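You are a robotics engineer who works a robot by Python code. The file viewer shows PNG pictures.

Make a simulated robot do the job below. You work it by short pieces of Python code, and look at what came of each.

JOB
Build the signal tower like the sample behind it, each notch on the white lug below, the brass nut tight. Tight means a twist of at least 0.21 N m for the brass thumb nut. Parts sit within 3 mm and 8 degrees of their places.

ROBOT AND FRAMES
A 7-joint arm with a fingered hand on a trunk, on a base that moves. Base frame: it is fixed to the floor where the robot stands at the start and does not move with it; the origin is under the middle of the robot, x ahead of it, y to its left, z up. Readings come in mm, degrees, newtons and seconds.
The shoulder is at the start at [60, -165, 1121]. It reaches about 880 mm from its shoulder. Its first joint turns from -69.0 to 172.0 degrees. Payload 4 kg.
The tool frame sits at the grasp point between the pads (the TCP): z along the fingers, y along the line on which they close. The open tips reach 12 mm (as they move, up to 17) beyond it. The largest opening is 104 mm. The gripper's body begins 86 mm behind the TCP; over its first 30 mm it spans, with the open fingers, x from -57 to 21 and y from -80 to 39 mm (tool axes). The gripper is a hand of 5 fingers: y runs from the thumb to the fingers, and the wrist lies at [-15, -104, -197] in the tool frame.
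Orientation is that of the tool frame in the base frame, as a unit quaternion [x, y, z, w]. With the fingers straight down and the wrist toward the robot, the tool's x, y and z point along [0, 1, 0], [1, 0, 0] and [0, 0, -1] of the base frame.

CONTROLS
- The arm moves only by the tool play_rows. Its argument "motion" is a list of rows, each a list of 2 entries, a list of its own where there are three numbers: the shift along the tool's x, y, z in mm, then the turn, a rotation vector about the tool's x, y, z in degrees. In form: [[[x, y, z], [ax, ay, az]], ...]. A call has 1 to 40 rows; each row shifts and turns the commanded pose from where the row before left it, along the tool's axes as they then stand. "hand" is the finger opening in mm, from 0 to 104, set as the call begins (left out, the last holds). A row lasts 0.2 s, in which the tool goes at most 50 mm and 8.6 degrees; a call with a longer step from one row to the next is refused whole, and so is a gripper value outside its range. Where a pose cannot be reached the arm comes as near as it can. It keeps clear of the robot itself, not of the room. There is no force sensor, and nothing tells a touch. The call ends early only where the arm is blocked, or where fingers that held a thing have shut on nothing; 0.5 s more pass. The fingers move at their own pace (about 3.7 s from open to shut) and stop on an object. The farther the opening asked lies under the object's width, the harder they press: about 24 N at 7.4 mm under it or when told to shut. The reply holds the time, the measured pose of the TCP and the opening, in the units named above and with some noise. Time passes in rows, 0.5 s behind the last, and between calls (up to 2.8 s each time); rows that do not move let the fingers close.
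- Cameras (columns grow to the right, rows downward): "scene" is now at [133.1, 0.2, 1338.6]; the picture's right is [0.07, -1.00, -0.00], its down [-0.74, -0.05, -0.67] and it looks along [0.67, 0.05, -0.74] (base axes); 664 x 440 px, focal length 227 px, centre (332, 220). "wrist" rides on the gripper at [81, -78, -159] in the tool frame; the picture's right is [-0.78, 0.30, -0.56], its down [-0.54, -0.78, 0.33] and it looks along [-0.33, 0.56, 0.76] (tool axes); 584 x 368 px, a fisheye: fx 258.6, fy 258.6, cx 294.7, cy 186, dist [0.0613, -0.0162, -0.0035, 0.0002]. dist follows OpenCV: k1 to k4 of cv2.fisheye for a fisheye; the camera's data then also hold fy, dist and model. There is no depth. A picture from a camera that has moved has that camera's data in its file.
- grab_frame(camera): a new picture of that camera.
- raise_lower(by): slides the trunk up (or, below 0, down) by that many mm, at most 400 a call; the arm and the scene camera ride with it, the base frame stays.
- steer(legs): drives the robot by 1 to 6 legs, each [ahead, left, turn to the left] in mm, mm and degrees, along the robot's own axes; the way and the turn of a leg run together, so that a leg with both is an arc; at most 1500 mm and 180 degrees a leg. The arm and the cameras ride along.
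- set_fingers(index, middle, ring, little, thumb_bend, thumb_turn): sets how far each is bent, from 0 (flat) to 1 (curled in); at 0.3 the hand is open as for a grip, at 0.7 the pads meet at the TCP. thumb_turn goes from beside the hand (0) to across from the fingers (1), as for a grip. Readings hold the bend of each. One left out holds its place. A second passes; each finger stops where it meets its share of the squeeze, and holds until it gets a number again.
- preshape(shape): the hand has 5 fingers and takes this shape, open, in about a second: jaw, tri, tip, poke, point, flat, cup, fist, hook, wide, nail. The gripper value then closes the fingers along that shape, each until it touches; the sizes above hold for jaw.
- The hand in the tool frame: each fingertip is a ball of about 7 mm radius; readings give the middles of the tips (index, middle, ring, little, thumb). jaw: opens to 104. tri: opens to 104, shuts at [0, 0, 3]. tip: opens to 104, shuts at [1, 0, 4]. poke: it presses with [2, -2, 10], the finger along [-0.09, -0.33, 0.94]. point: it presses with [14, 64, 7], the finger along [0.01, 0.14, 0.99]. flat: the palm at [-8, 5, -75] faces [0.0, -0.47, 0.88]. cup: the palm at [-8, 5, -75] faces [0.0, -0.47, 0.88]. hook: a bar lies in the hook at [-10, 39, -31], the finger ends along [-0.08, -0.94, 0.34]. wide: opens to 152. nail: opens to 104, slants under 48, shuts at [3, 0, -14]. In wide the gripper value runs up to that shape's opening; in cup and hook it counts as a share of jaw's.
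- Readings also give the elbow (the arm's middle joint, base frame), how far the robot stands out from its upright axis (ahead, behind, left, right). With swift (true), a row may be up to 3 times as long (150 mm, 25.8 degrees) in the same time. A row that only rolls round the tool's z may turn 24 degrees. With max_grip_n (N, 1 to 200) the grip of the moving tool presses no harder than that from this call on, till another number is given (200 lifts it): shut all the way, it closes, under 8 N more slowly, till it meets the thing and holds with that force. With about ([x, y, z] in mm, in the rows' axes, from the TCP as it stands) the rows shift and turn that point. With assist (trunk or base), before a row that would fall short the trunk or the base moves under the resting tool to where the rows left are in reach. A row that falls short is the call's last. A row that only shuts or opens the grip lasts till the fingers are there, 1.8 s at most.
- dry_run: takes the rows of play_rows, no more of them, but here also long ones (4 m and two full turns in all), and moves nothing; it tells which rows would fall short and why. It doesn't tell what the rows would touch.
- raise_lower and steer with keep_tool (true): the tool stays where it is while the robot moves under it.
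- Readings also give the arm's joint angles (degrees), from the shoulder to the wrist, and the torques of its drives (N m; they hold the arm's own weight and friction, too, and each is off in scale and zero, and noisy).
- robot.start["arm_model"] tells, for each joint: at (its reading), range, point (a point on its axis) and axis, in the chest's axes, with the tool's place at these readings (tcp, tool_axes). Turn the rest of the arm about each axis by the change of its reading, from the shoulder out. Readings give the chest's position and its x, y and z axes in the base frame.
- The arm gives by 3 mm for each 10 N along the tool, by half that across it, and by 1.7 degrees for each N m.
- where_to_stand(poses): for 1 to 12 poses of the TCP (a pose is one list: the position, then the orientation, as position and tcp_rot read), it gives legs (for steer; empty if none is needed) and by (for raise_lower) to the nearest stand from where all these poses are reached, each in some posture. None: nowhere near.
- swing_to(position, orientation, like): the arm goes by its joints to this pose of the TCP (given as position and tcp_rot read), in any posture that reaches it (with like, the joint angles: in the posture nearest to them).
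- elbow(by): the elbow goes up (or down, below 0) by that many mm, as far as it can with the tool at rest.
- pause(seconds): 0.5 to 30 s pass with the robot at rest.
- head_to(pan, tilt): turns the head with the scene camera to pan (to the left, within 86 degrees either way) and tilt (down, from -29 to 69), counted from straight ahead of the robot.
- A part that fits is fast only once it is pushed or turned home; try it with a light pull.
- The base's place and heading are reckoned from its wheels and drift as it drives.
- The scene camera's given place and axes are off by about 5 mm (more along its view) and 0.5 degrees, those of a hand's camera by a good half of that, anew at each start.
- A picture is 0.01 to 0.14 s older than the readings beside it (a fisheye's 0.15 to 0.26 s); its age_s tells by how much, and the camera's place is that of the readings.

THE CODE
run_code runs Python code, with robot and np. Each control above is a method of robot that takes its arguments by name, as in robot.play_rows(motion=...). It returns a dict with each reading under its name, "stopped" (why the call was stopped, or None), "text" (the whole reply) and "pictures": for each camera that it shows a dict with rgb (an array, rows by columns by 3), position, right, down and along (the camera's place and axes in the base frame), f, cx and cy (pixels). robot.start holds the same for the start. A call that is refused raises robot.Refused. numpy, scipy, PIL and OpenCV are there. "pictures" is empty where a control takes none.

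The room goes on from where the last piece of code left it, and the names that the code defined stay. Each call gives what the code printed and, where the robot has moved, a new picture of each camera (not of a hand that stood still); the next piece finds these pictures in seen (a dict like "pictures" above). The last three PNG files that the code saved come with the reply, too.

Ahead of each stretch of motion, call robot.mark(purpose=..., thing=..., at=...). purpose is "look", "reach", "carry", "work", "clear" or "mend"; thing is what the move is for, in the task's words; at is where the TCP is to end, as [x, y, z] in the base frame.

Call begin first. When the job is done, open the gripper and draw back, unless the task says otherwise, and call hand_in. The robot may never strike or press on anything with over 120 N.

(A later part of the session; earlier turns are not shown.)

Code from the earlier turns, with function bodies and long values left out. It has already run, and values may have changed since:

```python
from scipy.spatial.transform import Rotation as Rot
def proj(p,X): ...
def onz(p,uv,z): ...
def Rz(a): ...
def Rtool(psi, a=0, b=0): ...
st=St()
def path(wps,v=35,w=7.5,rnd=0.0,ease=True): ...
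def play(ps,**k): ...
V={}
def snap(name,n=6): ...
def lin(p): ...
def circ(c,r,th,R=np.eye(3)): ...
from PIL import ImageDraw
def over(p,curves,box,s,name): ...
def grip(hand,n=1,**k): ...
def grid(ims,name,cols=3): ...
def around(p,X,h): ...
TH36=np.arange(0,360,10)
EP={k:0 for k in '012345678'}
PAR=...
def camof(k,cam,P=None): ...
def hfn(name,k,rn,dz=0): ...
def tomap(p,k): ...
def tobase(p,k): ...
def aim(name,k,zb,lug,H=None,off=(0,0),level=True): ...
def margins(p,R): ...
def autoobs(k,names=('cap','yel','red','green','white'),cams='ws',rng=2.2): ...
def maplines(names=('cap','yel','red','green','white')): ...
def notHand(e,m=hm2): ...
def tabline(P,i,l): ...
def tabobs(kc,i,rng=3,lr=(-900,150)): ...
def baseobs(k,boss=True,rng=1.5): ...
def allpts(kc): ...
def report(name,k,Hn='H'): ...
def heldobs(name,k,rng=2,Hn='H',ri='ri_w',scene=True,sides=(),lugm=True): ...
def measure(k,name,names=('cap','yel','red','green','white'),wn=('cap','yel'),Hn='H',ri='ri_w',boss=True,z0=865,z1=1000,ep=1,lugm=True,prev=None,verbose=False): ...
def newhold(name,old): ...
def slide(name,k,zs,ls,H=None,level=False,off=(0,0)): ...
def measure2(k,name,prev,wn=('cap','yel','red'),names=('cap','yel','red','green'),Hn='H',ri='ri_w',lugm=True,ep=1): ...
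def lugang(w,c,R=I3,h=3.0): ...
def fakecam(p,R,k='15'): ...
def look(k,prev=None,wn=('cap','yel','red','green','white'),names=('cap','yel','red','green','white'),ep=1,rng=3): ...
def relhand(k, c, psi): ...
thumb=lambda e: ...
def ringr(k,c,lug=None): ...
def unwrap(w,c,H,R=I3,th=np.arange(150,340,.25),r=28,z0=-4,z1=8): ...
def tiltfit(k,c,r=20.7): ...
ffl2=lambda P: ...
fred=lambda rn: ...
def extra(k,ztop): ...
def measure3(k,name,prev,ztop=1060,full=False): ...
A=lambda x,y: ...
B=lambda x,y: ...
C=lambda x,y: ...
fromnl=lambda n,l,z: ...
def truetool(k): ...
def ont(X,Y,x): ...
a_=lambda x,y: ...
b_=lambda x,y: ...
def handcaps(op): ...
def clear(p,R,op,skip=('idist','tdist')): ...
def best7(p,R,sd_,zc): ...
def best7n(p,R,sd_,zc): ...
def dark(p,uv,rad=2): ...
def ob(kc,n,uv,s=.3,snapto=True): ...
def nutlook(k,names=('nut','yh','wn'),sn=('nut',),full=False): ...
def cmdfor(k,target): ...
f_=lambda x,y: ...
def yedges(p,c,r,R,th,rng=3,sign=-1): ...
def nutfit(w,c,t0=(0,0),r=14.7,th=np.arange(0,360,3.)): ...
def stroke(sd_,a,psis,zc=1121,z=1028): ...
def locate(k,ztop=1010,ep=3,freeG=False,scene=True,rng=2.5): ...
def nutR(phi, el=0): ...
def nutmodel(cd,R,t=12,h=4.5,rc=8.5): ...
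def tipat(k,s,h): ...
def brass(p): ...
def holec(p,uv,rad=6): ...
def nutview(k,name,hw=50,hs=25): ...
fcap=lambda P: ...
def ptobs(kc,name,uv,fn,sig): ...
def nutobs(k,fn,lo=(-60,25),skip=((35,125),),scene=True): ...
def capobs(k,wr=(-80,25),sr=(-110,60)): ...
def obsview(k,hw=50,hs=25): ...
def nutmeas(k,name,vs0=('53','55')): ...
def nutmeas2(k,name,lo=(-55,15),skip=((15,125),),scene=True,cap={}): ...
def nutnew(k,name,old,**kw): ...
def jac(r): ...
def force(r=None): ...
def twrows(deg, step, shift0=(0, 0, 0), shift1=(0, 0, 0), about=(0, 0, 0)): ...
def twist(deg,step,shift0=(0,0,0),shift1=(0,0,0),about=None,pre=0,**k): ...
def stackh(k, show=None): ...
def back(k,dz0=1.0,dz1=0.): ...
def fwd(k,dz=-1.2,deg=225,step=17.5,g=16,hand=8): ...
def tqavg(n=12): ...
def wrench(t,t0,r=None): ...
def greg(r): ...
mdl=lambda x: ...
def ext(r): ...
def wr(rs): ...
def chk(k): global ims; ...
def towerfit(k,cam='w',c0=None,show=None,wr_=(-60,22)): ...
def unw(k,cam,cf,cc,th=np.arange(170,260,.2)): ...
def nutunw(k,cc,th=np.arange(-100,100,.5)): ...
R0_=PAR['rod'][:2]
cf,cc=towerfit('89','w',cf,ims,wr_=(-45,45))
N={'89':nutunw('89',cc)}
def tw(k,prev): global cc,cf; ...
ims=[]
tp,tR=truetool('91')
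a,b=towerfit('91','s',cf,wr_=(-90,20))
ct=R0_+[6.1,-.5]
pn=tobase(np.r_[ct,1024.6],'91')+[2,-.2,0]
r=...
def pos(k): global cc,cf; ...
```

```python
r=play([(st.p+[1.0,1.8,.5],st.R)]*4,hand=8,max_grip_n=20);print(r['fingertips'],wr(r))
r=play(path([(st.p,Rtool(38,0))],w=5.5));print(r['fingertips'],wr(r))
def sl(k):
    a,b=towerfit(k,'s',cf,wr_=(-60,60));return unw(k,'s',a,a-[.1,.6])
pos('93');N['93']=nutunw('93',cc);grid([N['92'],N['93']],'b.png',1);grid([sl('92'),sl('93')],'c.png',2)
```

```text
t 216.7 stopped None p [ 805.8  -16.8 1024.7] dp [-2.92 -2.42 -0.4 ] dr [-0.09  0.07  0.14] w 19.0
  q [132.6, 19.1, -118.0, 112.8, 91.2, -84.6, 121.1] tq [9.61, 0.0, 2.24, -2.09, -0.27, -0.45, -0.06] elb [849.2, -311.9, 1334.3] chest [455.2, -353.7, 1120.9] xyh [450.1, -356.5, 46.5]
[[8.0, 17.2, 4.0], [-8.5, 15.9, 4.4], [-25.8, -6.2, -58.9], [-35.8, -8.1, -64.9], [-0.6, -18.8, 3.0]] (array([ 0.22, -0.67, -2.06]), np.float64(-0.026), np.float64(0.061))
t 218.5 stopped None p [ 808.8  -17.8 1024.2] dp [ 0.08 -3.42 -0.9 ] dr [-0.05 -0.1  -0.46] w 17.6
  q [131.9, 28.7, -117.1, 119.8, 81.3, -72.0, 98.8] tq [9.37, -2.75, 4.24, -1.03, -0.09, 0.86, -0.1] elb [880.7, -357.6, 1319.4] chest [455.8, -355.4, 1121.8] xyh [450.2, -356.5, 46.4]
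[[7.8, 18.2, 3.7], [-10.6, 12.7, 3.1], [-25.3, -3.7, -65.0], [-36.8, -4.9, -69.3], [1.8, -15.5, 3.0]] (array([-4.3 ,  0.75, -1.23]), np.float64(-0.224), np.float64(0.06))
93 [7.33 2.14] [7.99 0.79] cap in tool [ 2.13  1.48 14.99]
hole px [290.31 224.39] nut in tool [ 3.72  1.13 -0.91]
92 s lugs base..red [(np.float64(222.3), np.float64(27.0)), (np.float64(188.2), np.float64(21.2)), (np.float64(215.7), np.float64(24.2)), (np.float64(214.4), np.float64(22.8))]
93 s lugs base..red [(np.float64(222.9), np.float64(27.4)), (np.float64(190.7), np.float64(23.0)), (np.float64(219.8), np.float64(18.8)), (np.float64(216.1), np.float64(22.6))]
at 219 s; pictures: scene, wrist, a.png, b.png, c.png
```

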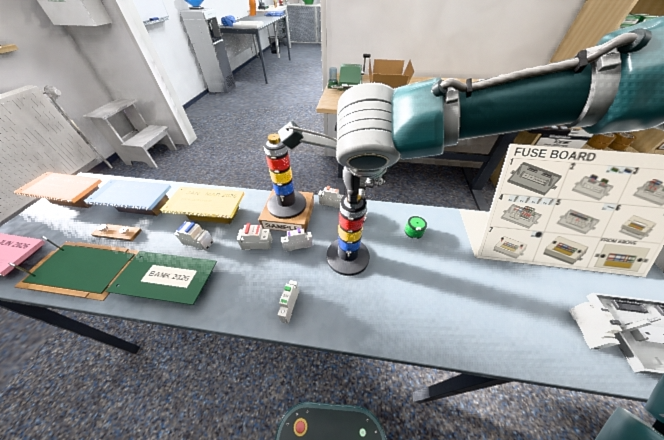

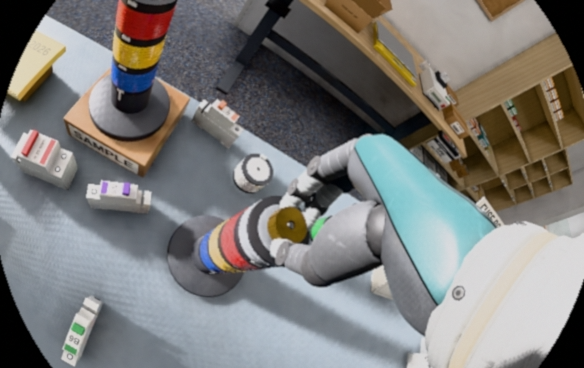

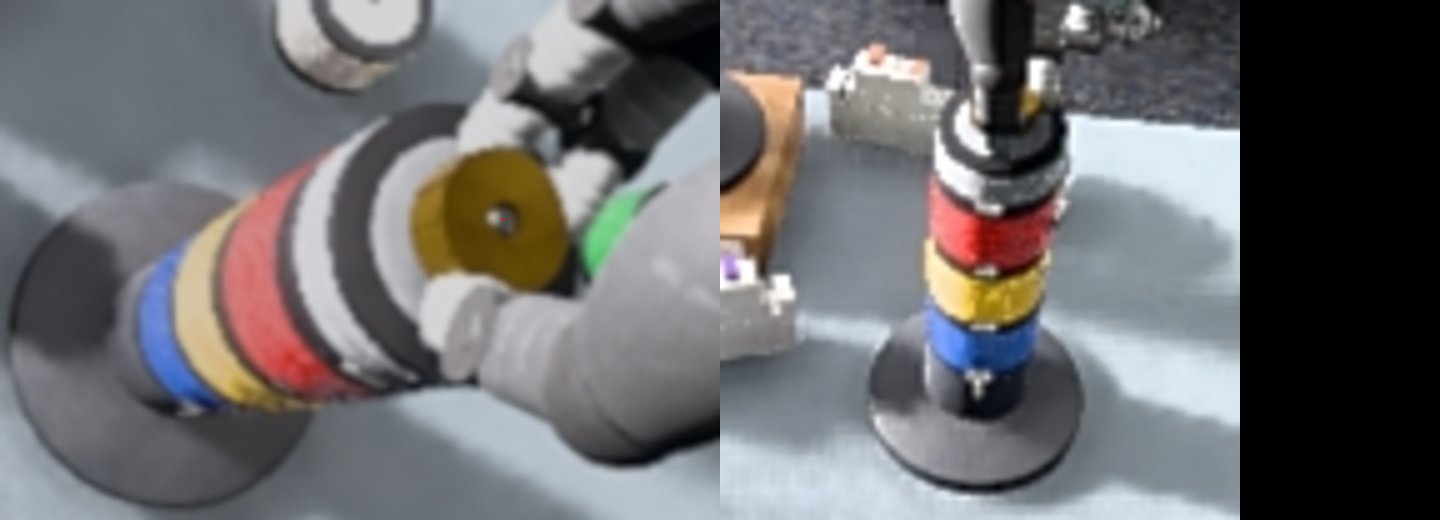

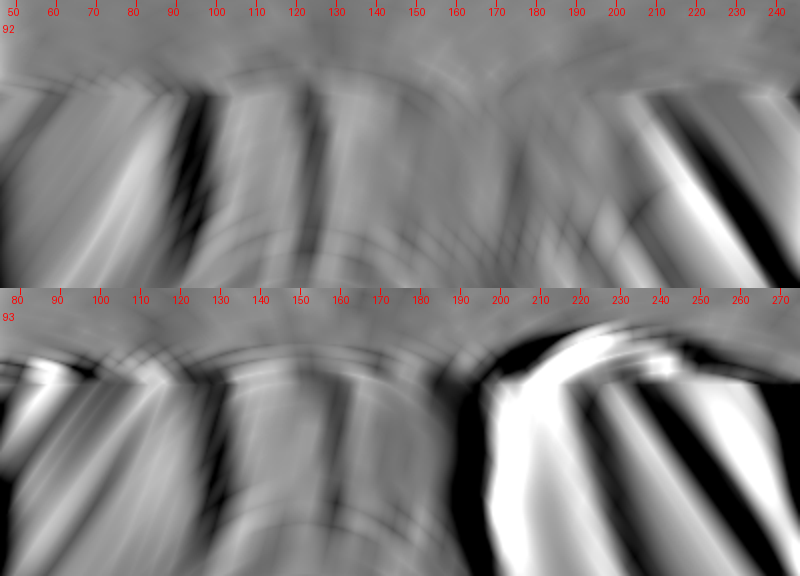

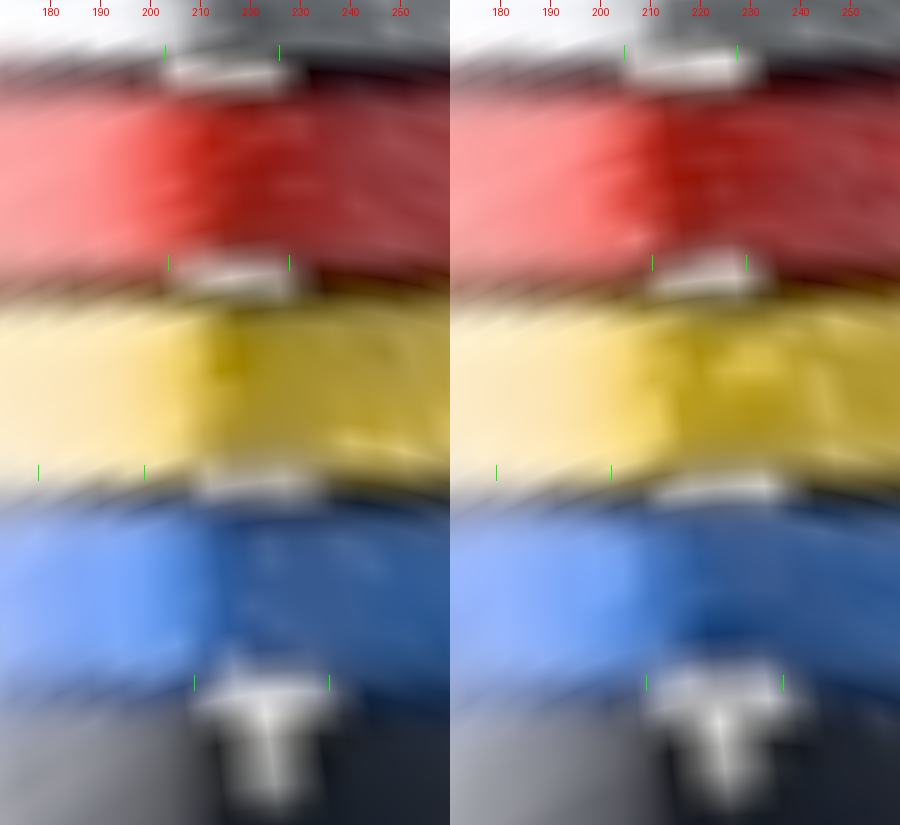

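```python
d=st.R@[4.1,3.3,0]
r=play([(st.p,st.R),(st.p+d*.3,st.R),(st.p+d*.7,st.R),(st.p+d,st.R)],hand=32);print(r['fingertips'],wr(r))
pos('94');N['94']=nutunw('94',cc);grid([N['92'],N['93'],N['94']],'b.png',1);grid([sl('92'),sl('94')],'c.png',2)
```

```text
t 220.6 stopped None p [ 806.4  -12.  1025.2] dp [-2.4  -2.88  0.1 ] dr [-0.    0.26  0.15] w 32.3
  q [131.4, 28.3, -116.9, 118.8, 81.5, -71.6, 97.9] tq [9.58, -1.04, 2.86, -2.05, -0.7, -0.08, 0.0] elb [878.5, -354.3, 1317.5] chest [455.0, -354.2, 1122.2] xyh [450.1, -356.6, 46.4]
[[10.0, 23.2, 3.8], [-8.7, 20.5, 3.6], [-25.7, -7.1, -57.2], [-36.4, -7.8, -63.7], [0.0, -19.4, 2.5]] (array([ 0.61,  0.8 , -1.69]), np.float64(-0.048), np.float64(0.06))
94 [5.15 2.42] [6.95 1.56] cap in tool [-3.02  0.29 15.21]
hole px [295.3  229.26] nut in tool [-1.65 -0.06 -0.69]
92 s lugs base..red [(np.float64(222.3), np.float64(27.0)), (np.float64(188.3), np.float64(21.4)), (np.float64(215.6), np.float64(24.4)), (np.float64(214.4), np.float64(22.8))]
94 s lugs base..red [(np.float64(224.7), np.float64(20.2)), (np.float64(185.0), np.float64(17.2)), (np.float64(220.4), np.float64(24.0)), (np.float64(216.7), np.float64(27.4))]
at 221 s; pictures: scene, wrist, a.png, b.png, c.png
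```

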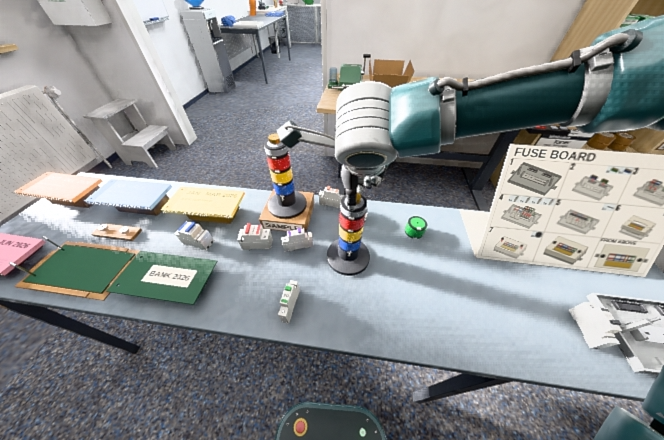

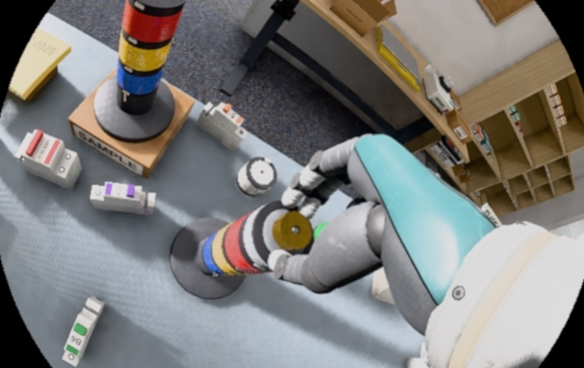

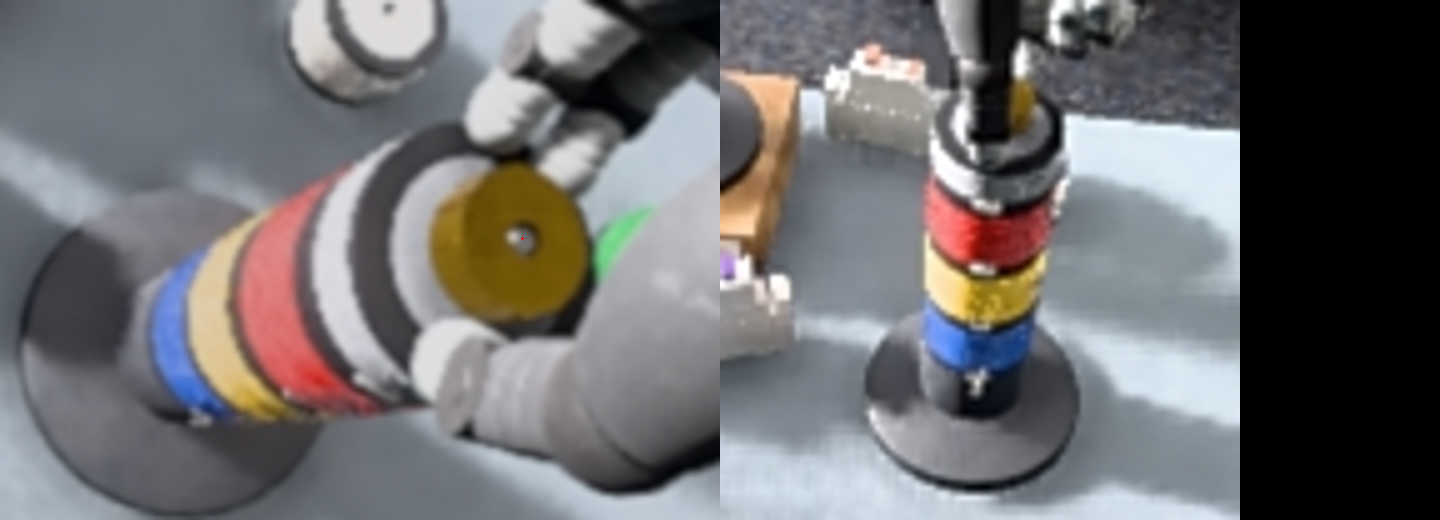

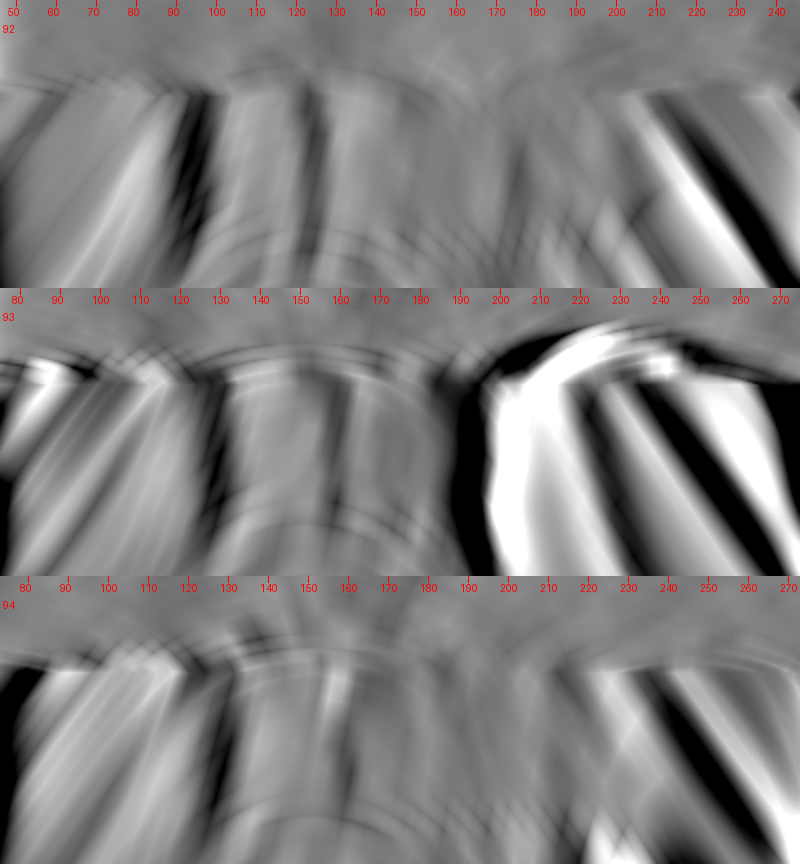

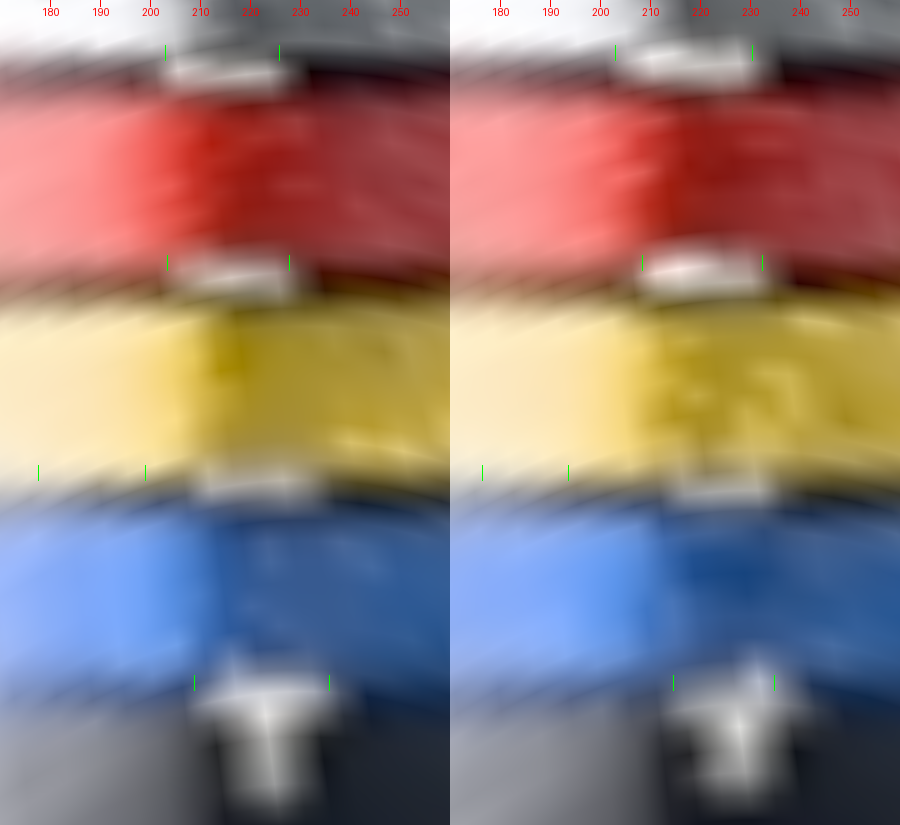

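```python
r=grip(8,n=1,max_grip_n=200);print(wr(r))
def wind(deg,shift,n,dz=0):
    p,R=st.p.copy(),st.R.copy();ps=[]
    for i in range(n): p=p+R@np.r_[shift,0]/n+([0,0,dz] if i==0 else 0);R=Rz(deg/n)@R;ps.append((p,R))
    r=play(ps);a=wr(r);print(r['fingertips'],a,'tool F',st.R.T@a[0])
    if r['stopped']: st.p=np.array(r['position'],float);st.R=Rot.from_quat(r['tcp_rot']).as_matrix()
    return r
r=wind(22,(-3.0,.3),5,-.8)
pos('95');N['95']=nutunw('95',cc);grid([N['94'],N['95']],'b.png',1);grid([sl('94'),sl('95'),unw('95','w',cf,cc)],'c.png',3)
```

```text
t 221.7 stopped None p [ 805.9  -12.1 1024.7] dp [-2.9  -2.98 -0.4 ] dr [-0.05  0.15  0.15] w 20.8
  q [131.3, 28.3, -116.9, 118.8, 81.5, -71.5, 97.9] tq [9.94, -1.78, 3.0, -3.18, -0.95, -0.21, 0.0] elb [878.1, -352.7, 1319.1] chest [454.6, -354.5, 1122.2] xyh [450.1, -356.6, 46.5]
[[8.8, 14.7, 3.0], [-9.3, 14.9, 2.9], [-25.1, -7.0, -60.3], [-36.3, -8.0, -65.9], [-0.3, -18.4, 1.8]]
(array([ 1.62,  1.57, -0.85]), np.float64(-0.03), np.float64(0.06))
t 223.3 stopped None p [ 808.5  -13.6 1022.2] dp [-2.67 -2.66 -2.1 ] dr [ 0.    0.   -0.27] w 19.4
  q [129.5, 36.4, -116.2, 120.4, 80.2, -59.9, 74.3] tq [9.66, -1.62, 2.95, -3.22, -0.99, -0.45, -0.25] elb [901.2, -387.2, 1296.2] chest [453.1, -355.3, 1122.0] xyh [450.1, -356.5, 46.5]
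[[7.8, 14.5, 3.0], [-10.4, 14.8, 3.4], [-25.0, -3.0, -65.5], [-37.4, -6.6, -70.4], [5.7, -18.0, 2.3]] (array([ 3.53, -0.31, -0.44]), np.float64(-0.187), np.float64(0.061)) tool F [-3.21  1.5   0.44]
95 [5.93 1.16] [7.63 0.48] cap in tool [-0.25 -1.08 13.87]
hole px [292.84 227.76] nut in tool [ 1.39 -0.74 -2.03]
94 s lugs base..red [(np.float64(224.6), np.float64(20.0)), (np.float64(185.0), np.float64(17.2)), (np.float64(220.3), np.float64(24.2)), (np.float64(216.6), np.float64(27.2))]
95 s lugs base..red [(np.float64(224.6), np.float64(10.4)), (np.float64(184.5), np.float64(18.6)), (np.float64(219.4), np.float64(24.4)), (np.float64(218.0), np.float64(22.8))]
95 w lugs base..red [(np.float64(221.3), np.float64(15.8)), (np.float64(187.5), np.float64(11.0)), (np.float64(188.1), np.float64(31.8)), (np.float64(218.1), np.float64(21.8))]
at 223 s; pictures: scene, wrist, a.png, b.png, c.png
```

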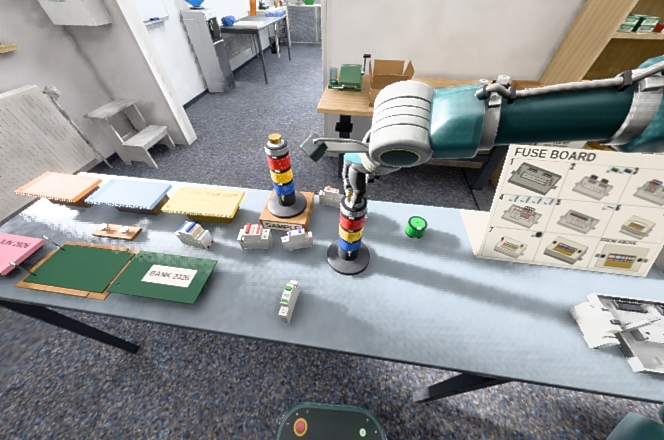

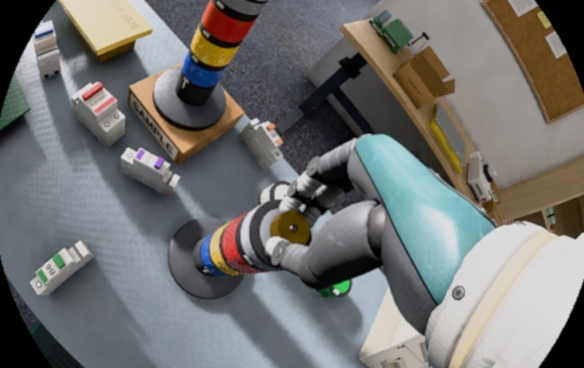

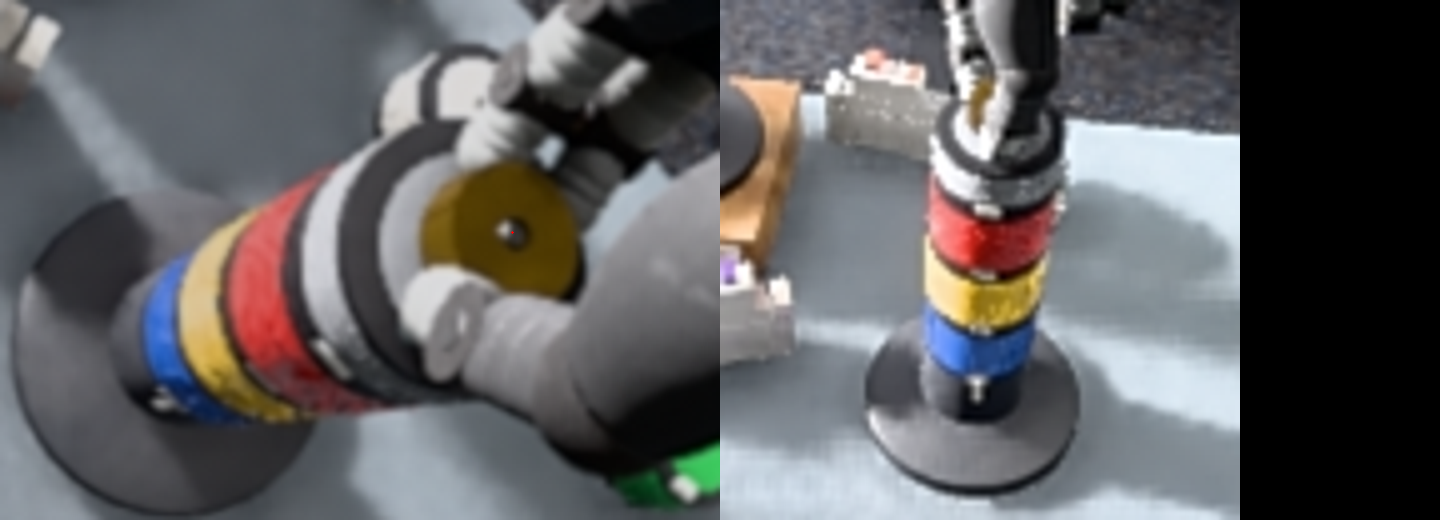

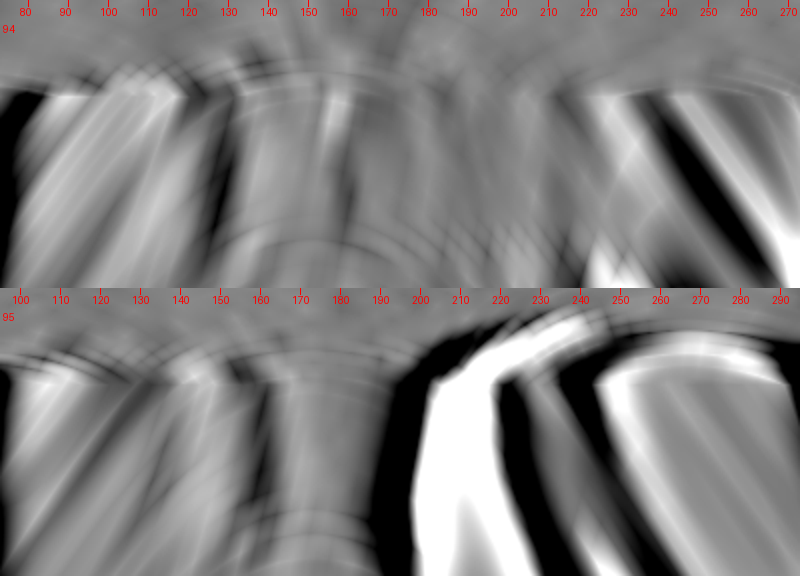

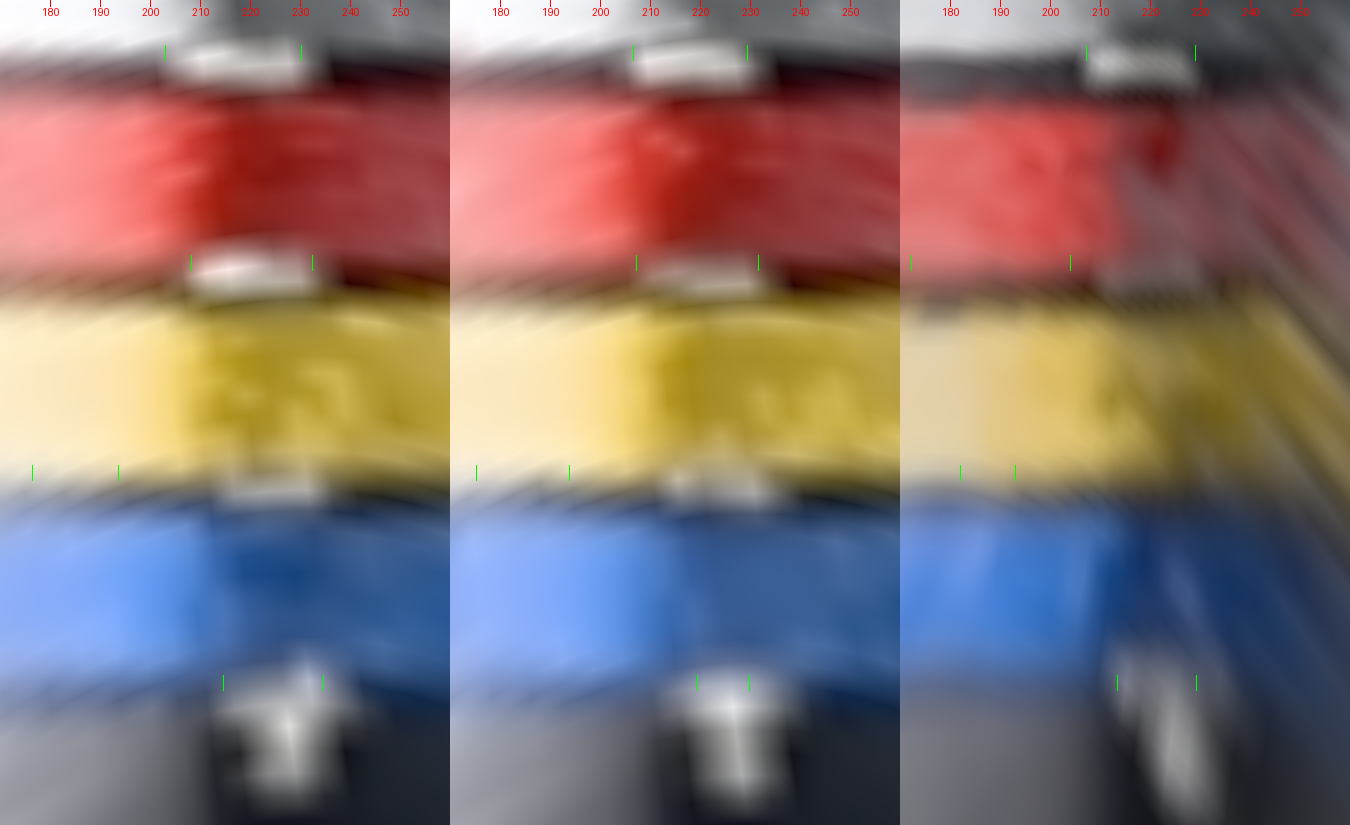

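```python
r=wind(12,(.5,-.7),3)
pos('96');N['96']=nutunw('96',cc);grid([N['95'],N['96']],'b.png',1);grid([sl('96'),unw('96','w',cf,cc)],'c.png',2)
```

```text
t 224.4 stopped None p [ 808.5  -15.1 1024.4] dp [-1.92 -3.75  0.1 ] dr [-0.13 -0.1  -0.19] w 19.8
  q [127.4, 40.0, -114.7, 119.7, 83.4, -54.7, 58.6] tq [9.56, -3.07, 3.13, -3.83, -1.27, 0.14, -0.28] elb [912.7, -403.9, 1281.3] chest [454.0, -356.1, 1122.4] xyh [450.1, -356.6, 46.4]
[[9.1, 11.3, 2.2], [-9.7, 16.5, 2.8], [-25.0, -3.0, -65.5], [-37.4, -6.6, -70.4], [-0.6, -18.1, 2.0]] (array([ 4.15,  3.38, -2.05]), np.float64(-0.261), np.float64(0.062)) tool F [-2.91  4.5   2.05]
96 [10.38 -1.87] [12.08 -1.82] cap in tool [-4.45 -1.14 13.82]
hole px [297.82 230.54] nut in tool [-3.26 -0.61 -2.08]
96 s lugs base..red [(np.float64(233.8), np.float64(10.0)), (np.float64(228.4), np.float64(20.0)), (np.float64(226.9), np.float64(19.8)), (np.float64(226.5), np.float64(22.6))]
96 w lugs base..red [(np.float64(228.0), np.float64(14.8)), (np.float64(188.7), np.float64(11.0)), (np.float64(226.8), np.float64(22.4)), (np.float64(223.2), np.float64(22.8))]
at 225 s; pictures: scene, wrist, a.png, b.png, c.png
```

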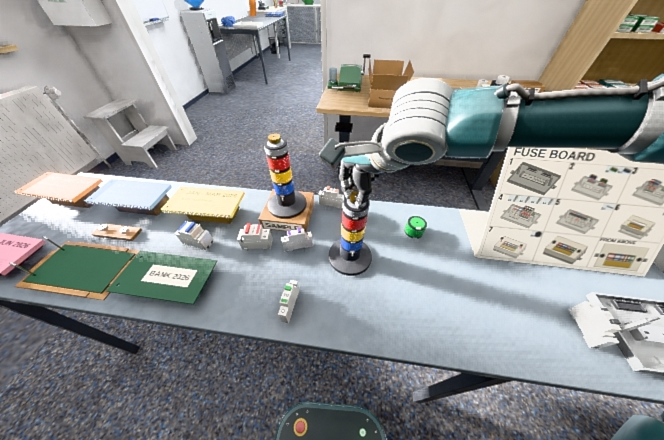

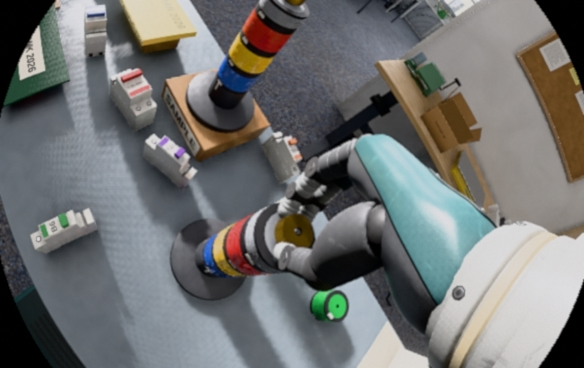

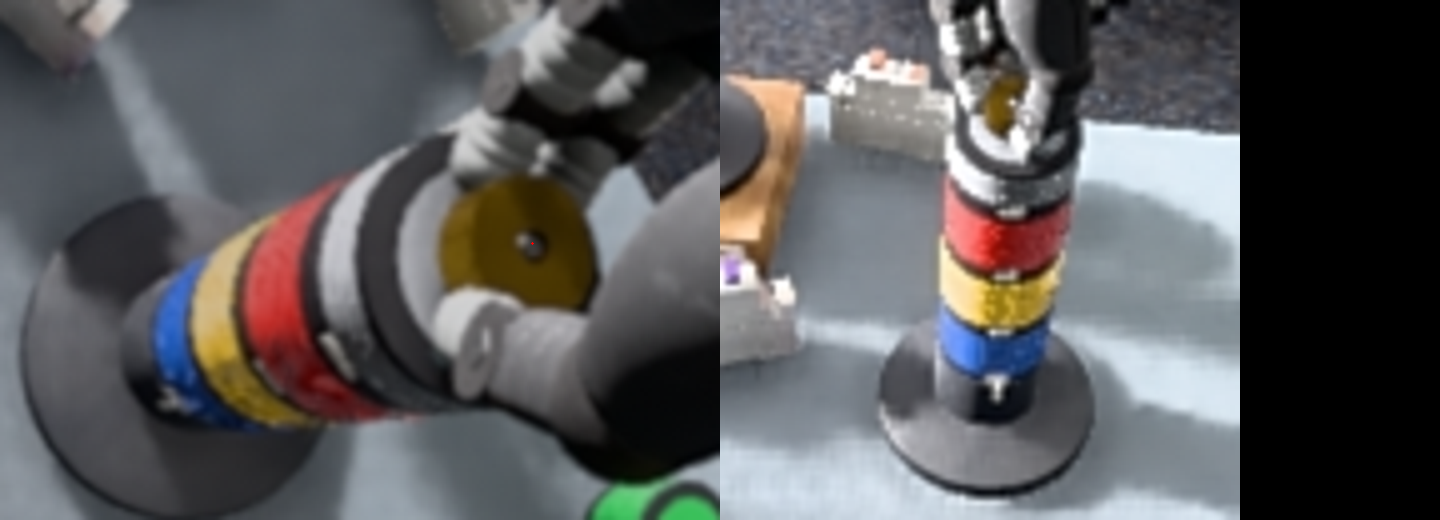

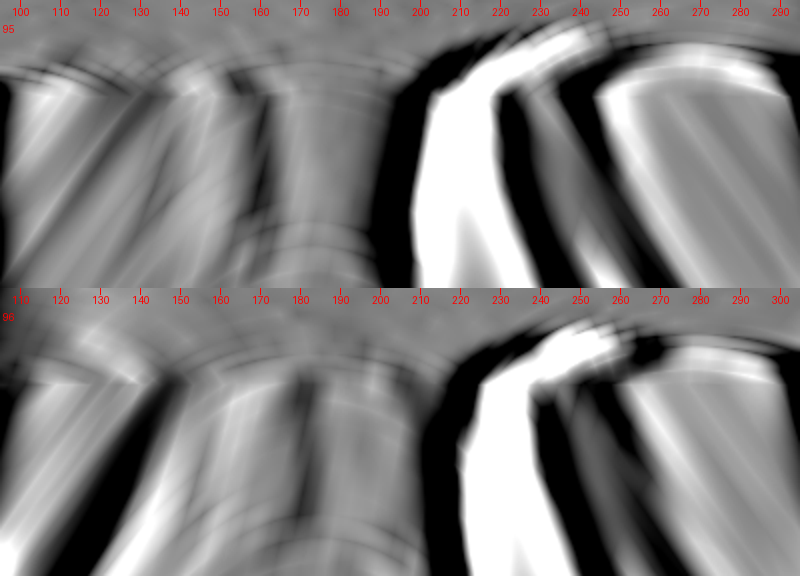

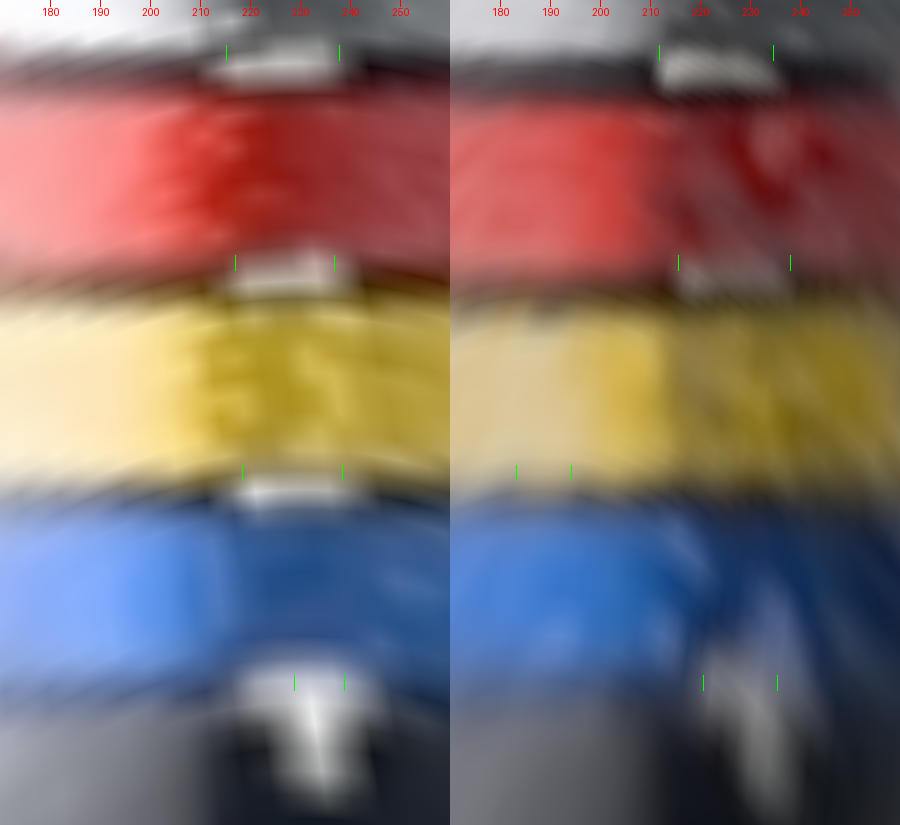

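```python
p=st.p+st.R@[1.3,-2.8,0]+[0,0,-.5]
r=play([(p,st.R)]+[(p,Rtool(a,0)) for a in (76,82,88,94,100)]);a=wr(r);print(r['fingertips'],a,st.R.T@a[0])
pos('97');N['97']=nutunw('97',cc);grid([N['96'],N['97']],'b.png',1);grid([sl('97'),unw('97','w',cf,cc)],'c.png',2)
```

```text
t 226.2 stopped None p [ 807.8  -16.7 1022.7] dp [-0.52 -3.09 -1.1 ] dr [-0.2  -0.36 -0.48] w 18.7
  q [121.3, 44.7, -110.1, 113.8, 101.9, -48.2, 14.6] tq [9.69, -3.83, 3.75, -1.43, -0.02, 1.38, -0.19] elb [928.5, -419.4, 1248.0] chest [455.7, -356.4, 1121.0] xyh [450.2, -356.6, 46.4]
[[7.7, 10.3, 2.4], [-9.6, 17.2, 3.5], [-25.0, -3.0, -65.5], [-37.4, -6.6, -70.4], [0.0, -16.8, 1.9]] (array([-1.03,  4.35, -3.14]), np.float64(-0.297), np.float64(0.066)) [0.26 4.47 3.14]
97 [14.73 -0.13] [15.37 -0.02] cap in tool [-8.05 -1.45 13.63]
hole px [301.79 233.4 ] nut in tool [-7.12 -1.05 -2.28]
97 s lugs base..red [(np.float64(243.4), np.float64(21.2)), (np.float64(192.1), np.float64(23.8)), (np.float64(239.2), np.float64(20.0)), (np.float64(233.7), np.float64(23.0))]
97 w lugs base..red [(np.float64(242.3), np.float64(22.2)), (np.float64(187.1), np.float64(8.2)), (np.float64(237.4), np.float64(22.8)), (np.float64(234.9), np.float64(22.2))]
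at 226 s; pictures: scene, wrist, a.png, b.png, c.png
```

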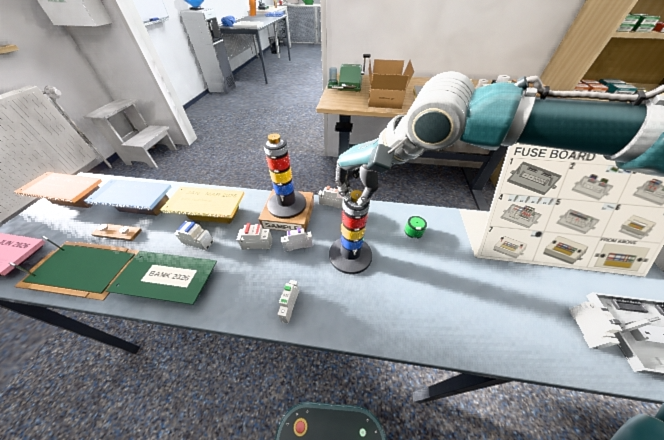

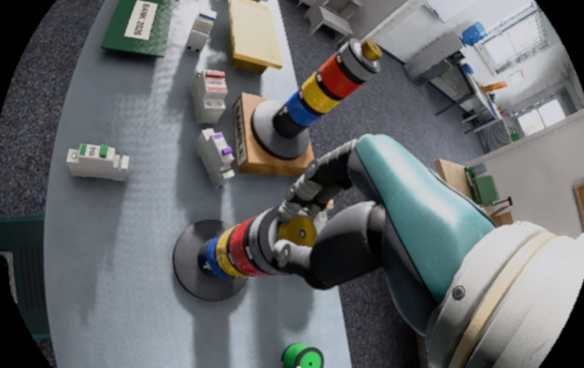

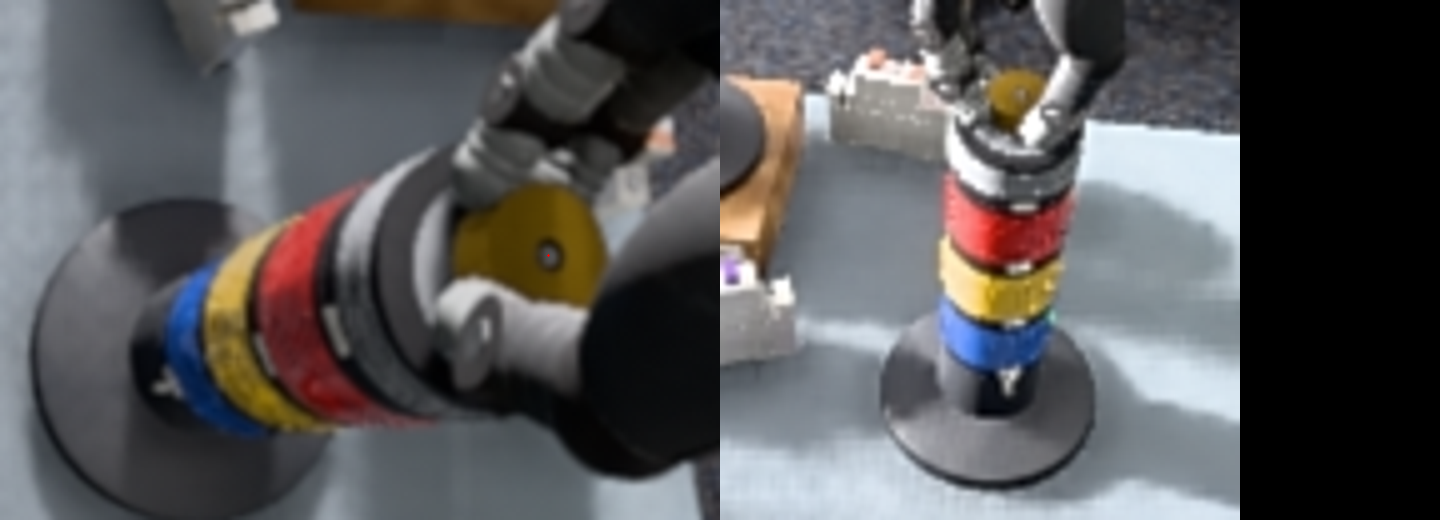

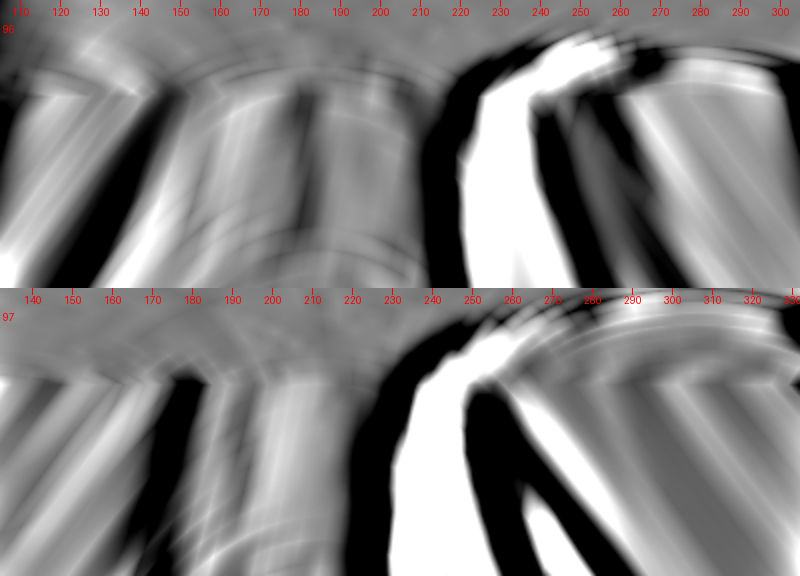

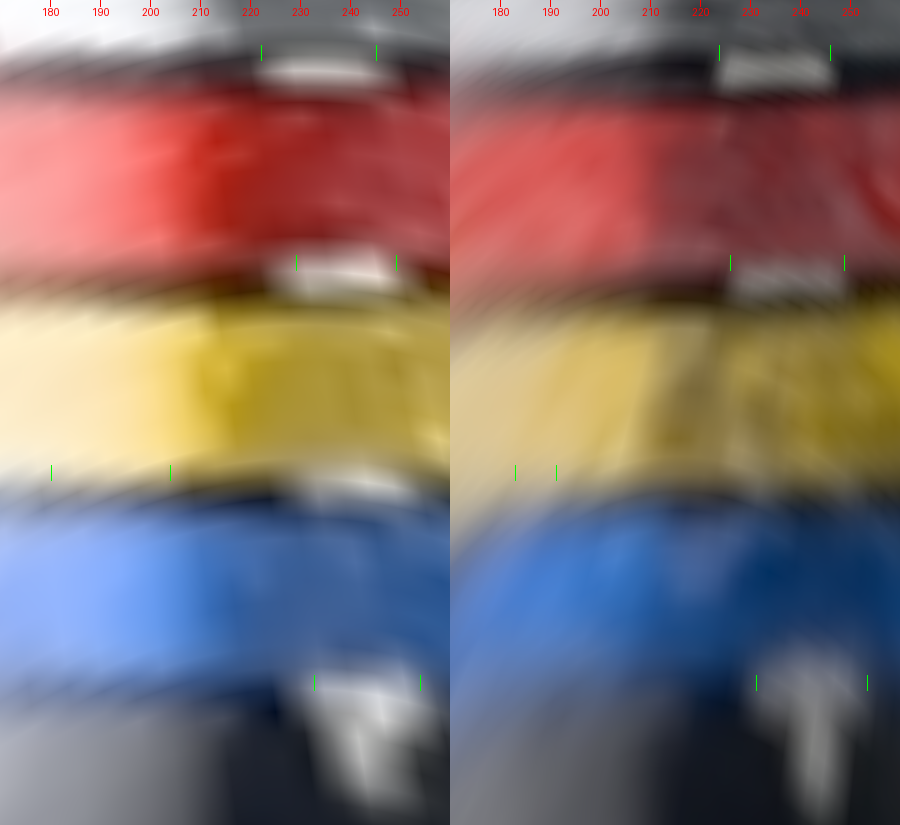

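```python
p0=st.p.copy();ct=R0_+[14.6,0];pn=tobase(np.r_[ct,1024.6],'97')+[2.2,1.2,0]+Rtool(55,0)@[1.3,.5,0];print(pn-p0,st.R@[-6,-3.3,0])
d=st.R@[-5,-3.3,0]
r=play([(p0+d*.15,Rtool(98,0)),(p0+d*.5,Rtool(95,0)),(p0+d*.9+[0,0,1],Rtool(91,0))]+[(p0+d+(pn-p0-d)*t+[0,0,1*(1-t)],Rtool(a,0)) for t,a in ((.2,83),(.45,75),(.7,67),(.9,59),(1,55))],hand=35);print(r['fingertips'],wr(r))
pos('98');N['98']=nutunw('98',cc);grid([N['96'],N['98']],'b.png',1);grid([sl('98')],'c.png',1)
```

```text
[7.33 0.45 0.8 ] [ 6.48 -2.21  0.  ]
t 228.6 stopped None p [ 813.   -15.6 1024.2] dp [-2.64 -2.43 -0.4 ] dr [ 0.11 -0.03  0.09] w 36.3
  q [131.2, 35.2, -117.7, 120.5, 80.1, -61.6, 79.5] tq [9.09, -2.24, 3.2, -2.33, -0.39, 0.06, -0.06] elb [892.4, -387.2, 1304.6] chest [454.9, -354.0, 1120.3] xyh [450.1, -356.5, 46.5]
[[9.2, 25.6, 3.8], [-8.0, 25.7, 3.6], [-24.4, -7.7, -56.2], [-36.6, -8.3, -62.7], [-0.2, -25.9, 2.5]] (array([ 0.07,  0.05, -1.47]), np.float64(-0.057), np.float64(0.061))
98 [13.52 -0.39] [15.6  -1.31] cap in tool [-3.55  1.51 14.56]
hole px [296.59 227.66] nut in tool [-1.9   1.31 -1.34]
98 s lugs base..red [(np.float64(245.9), np.float64(19.8)), (np.float64(191.0), np.float64(15.6)), (np.float64(238.9), np.float64(25.0)), (np.float64(235.3), np.float64(22.6))]
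at 229 s; pictures: scene, wrist, a.png, b.png, c.png
```

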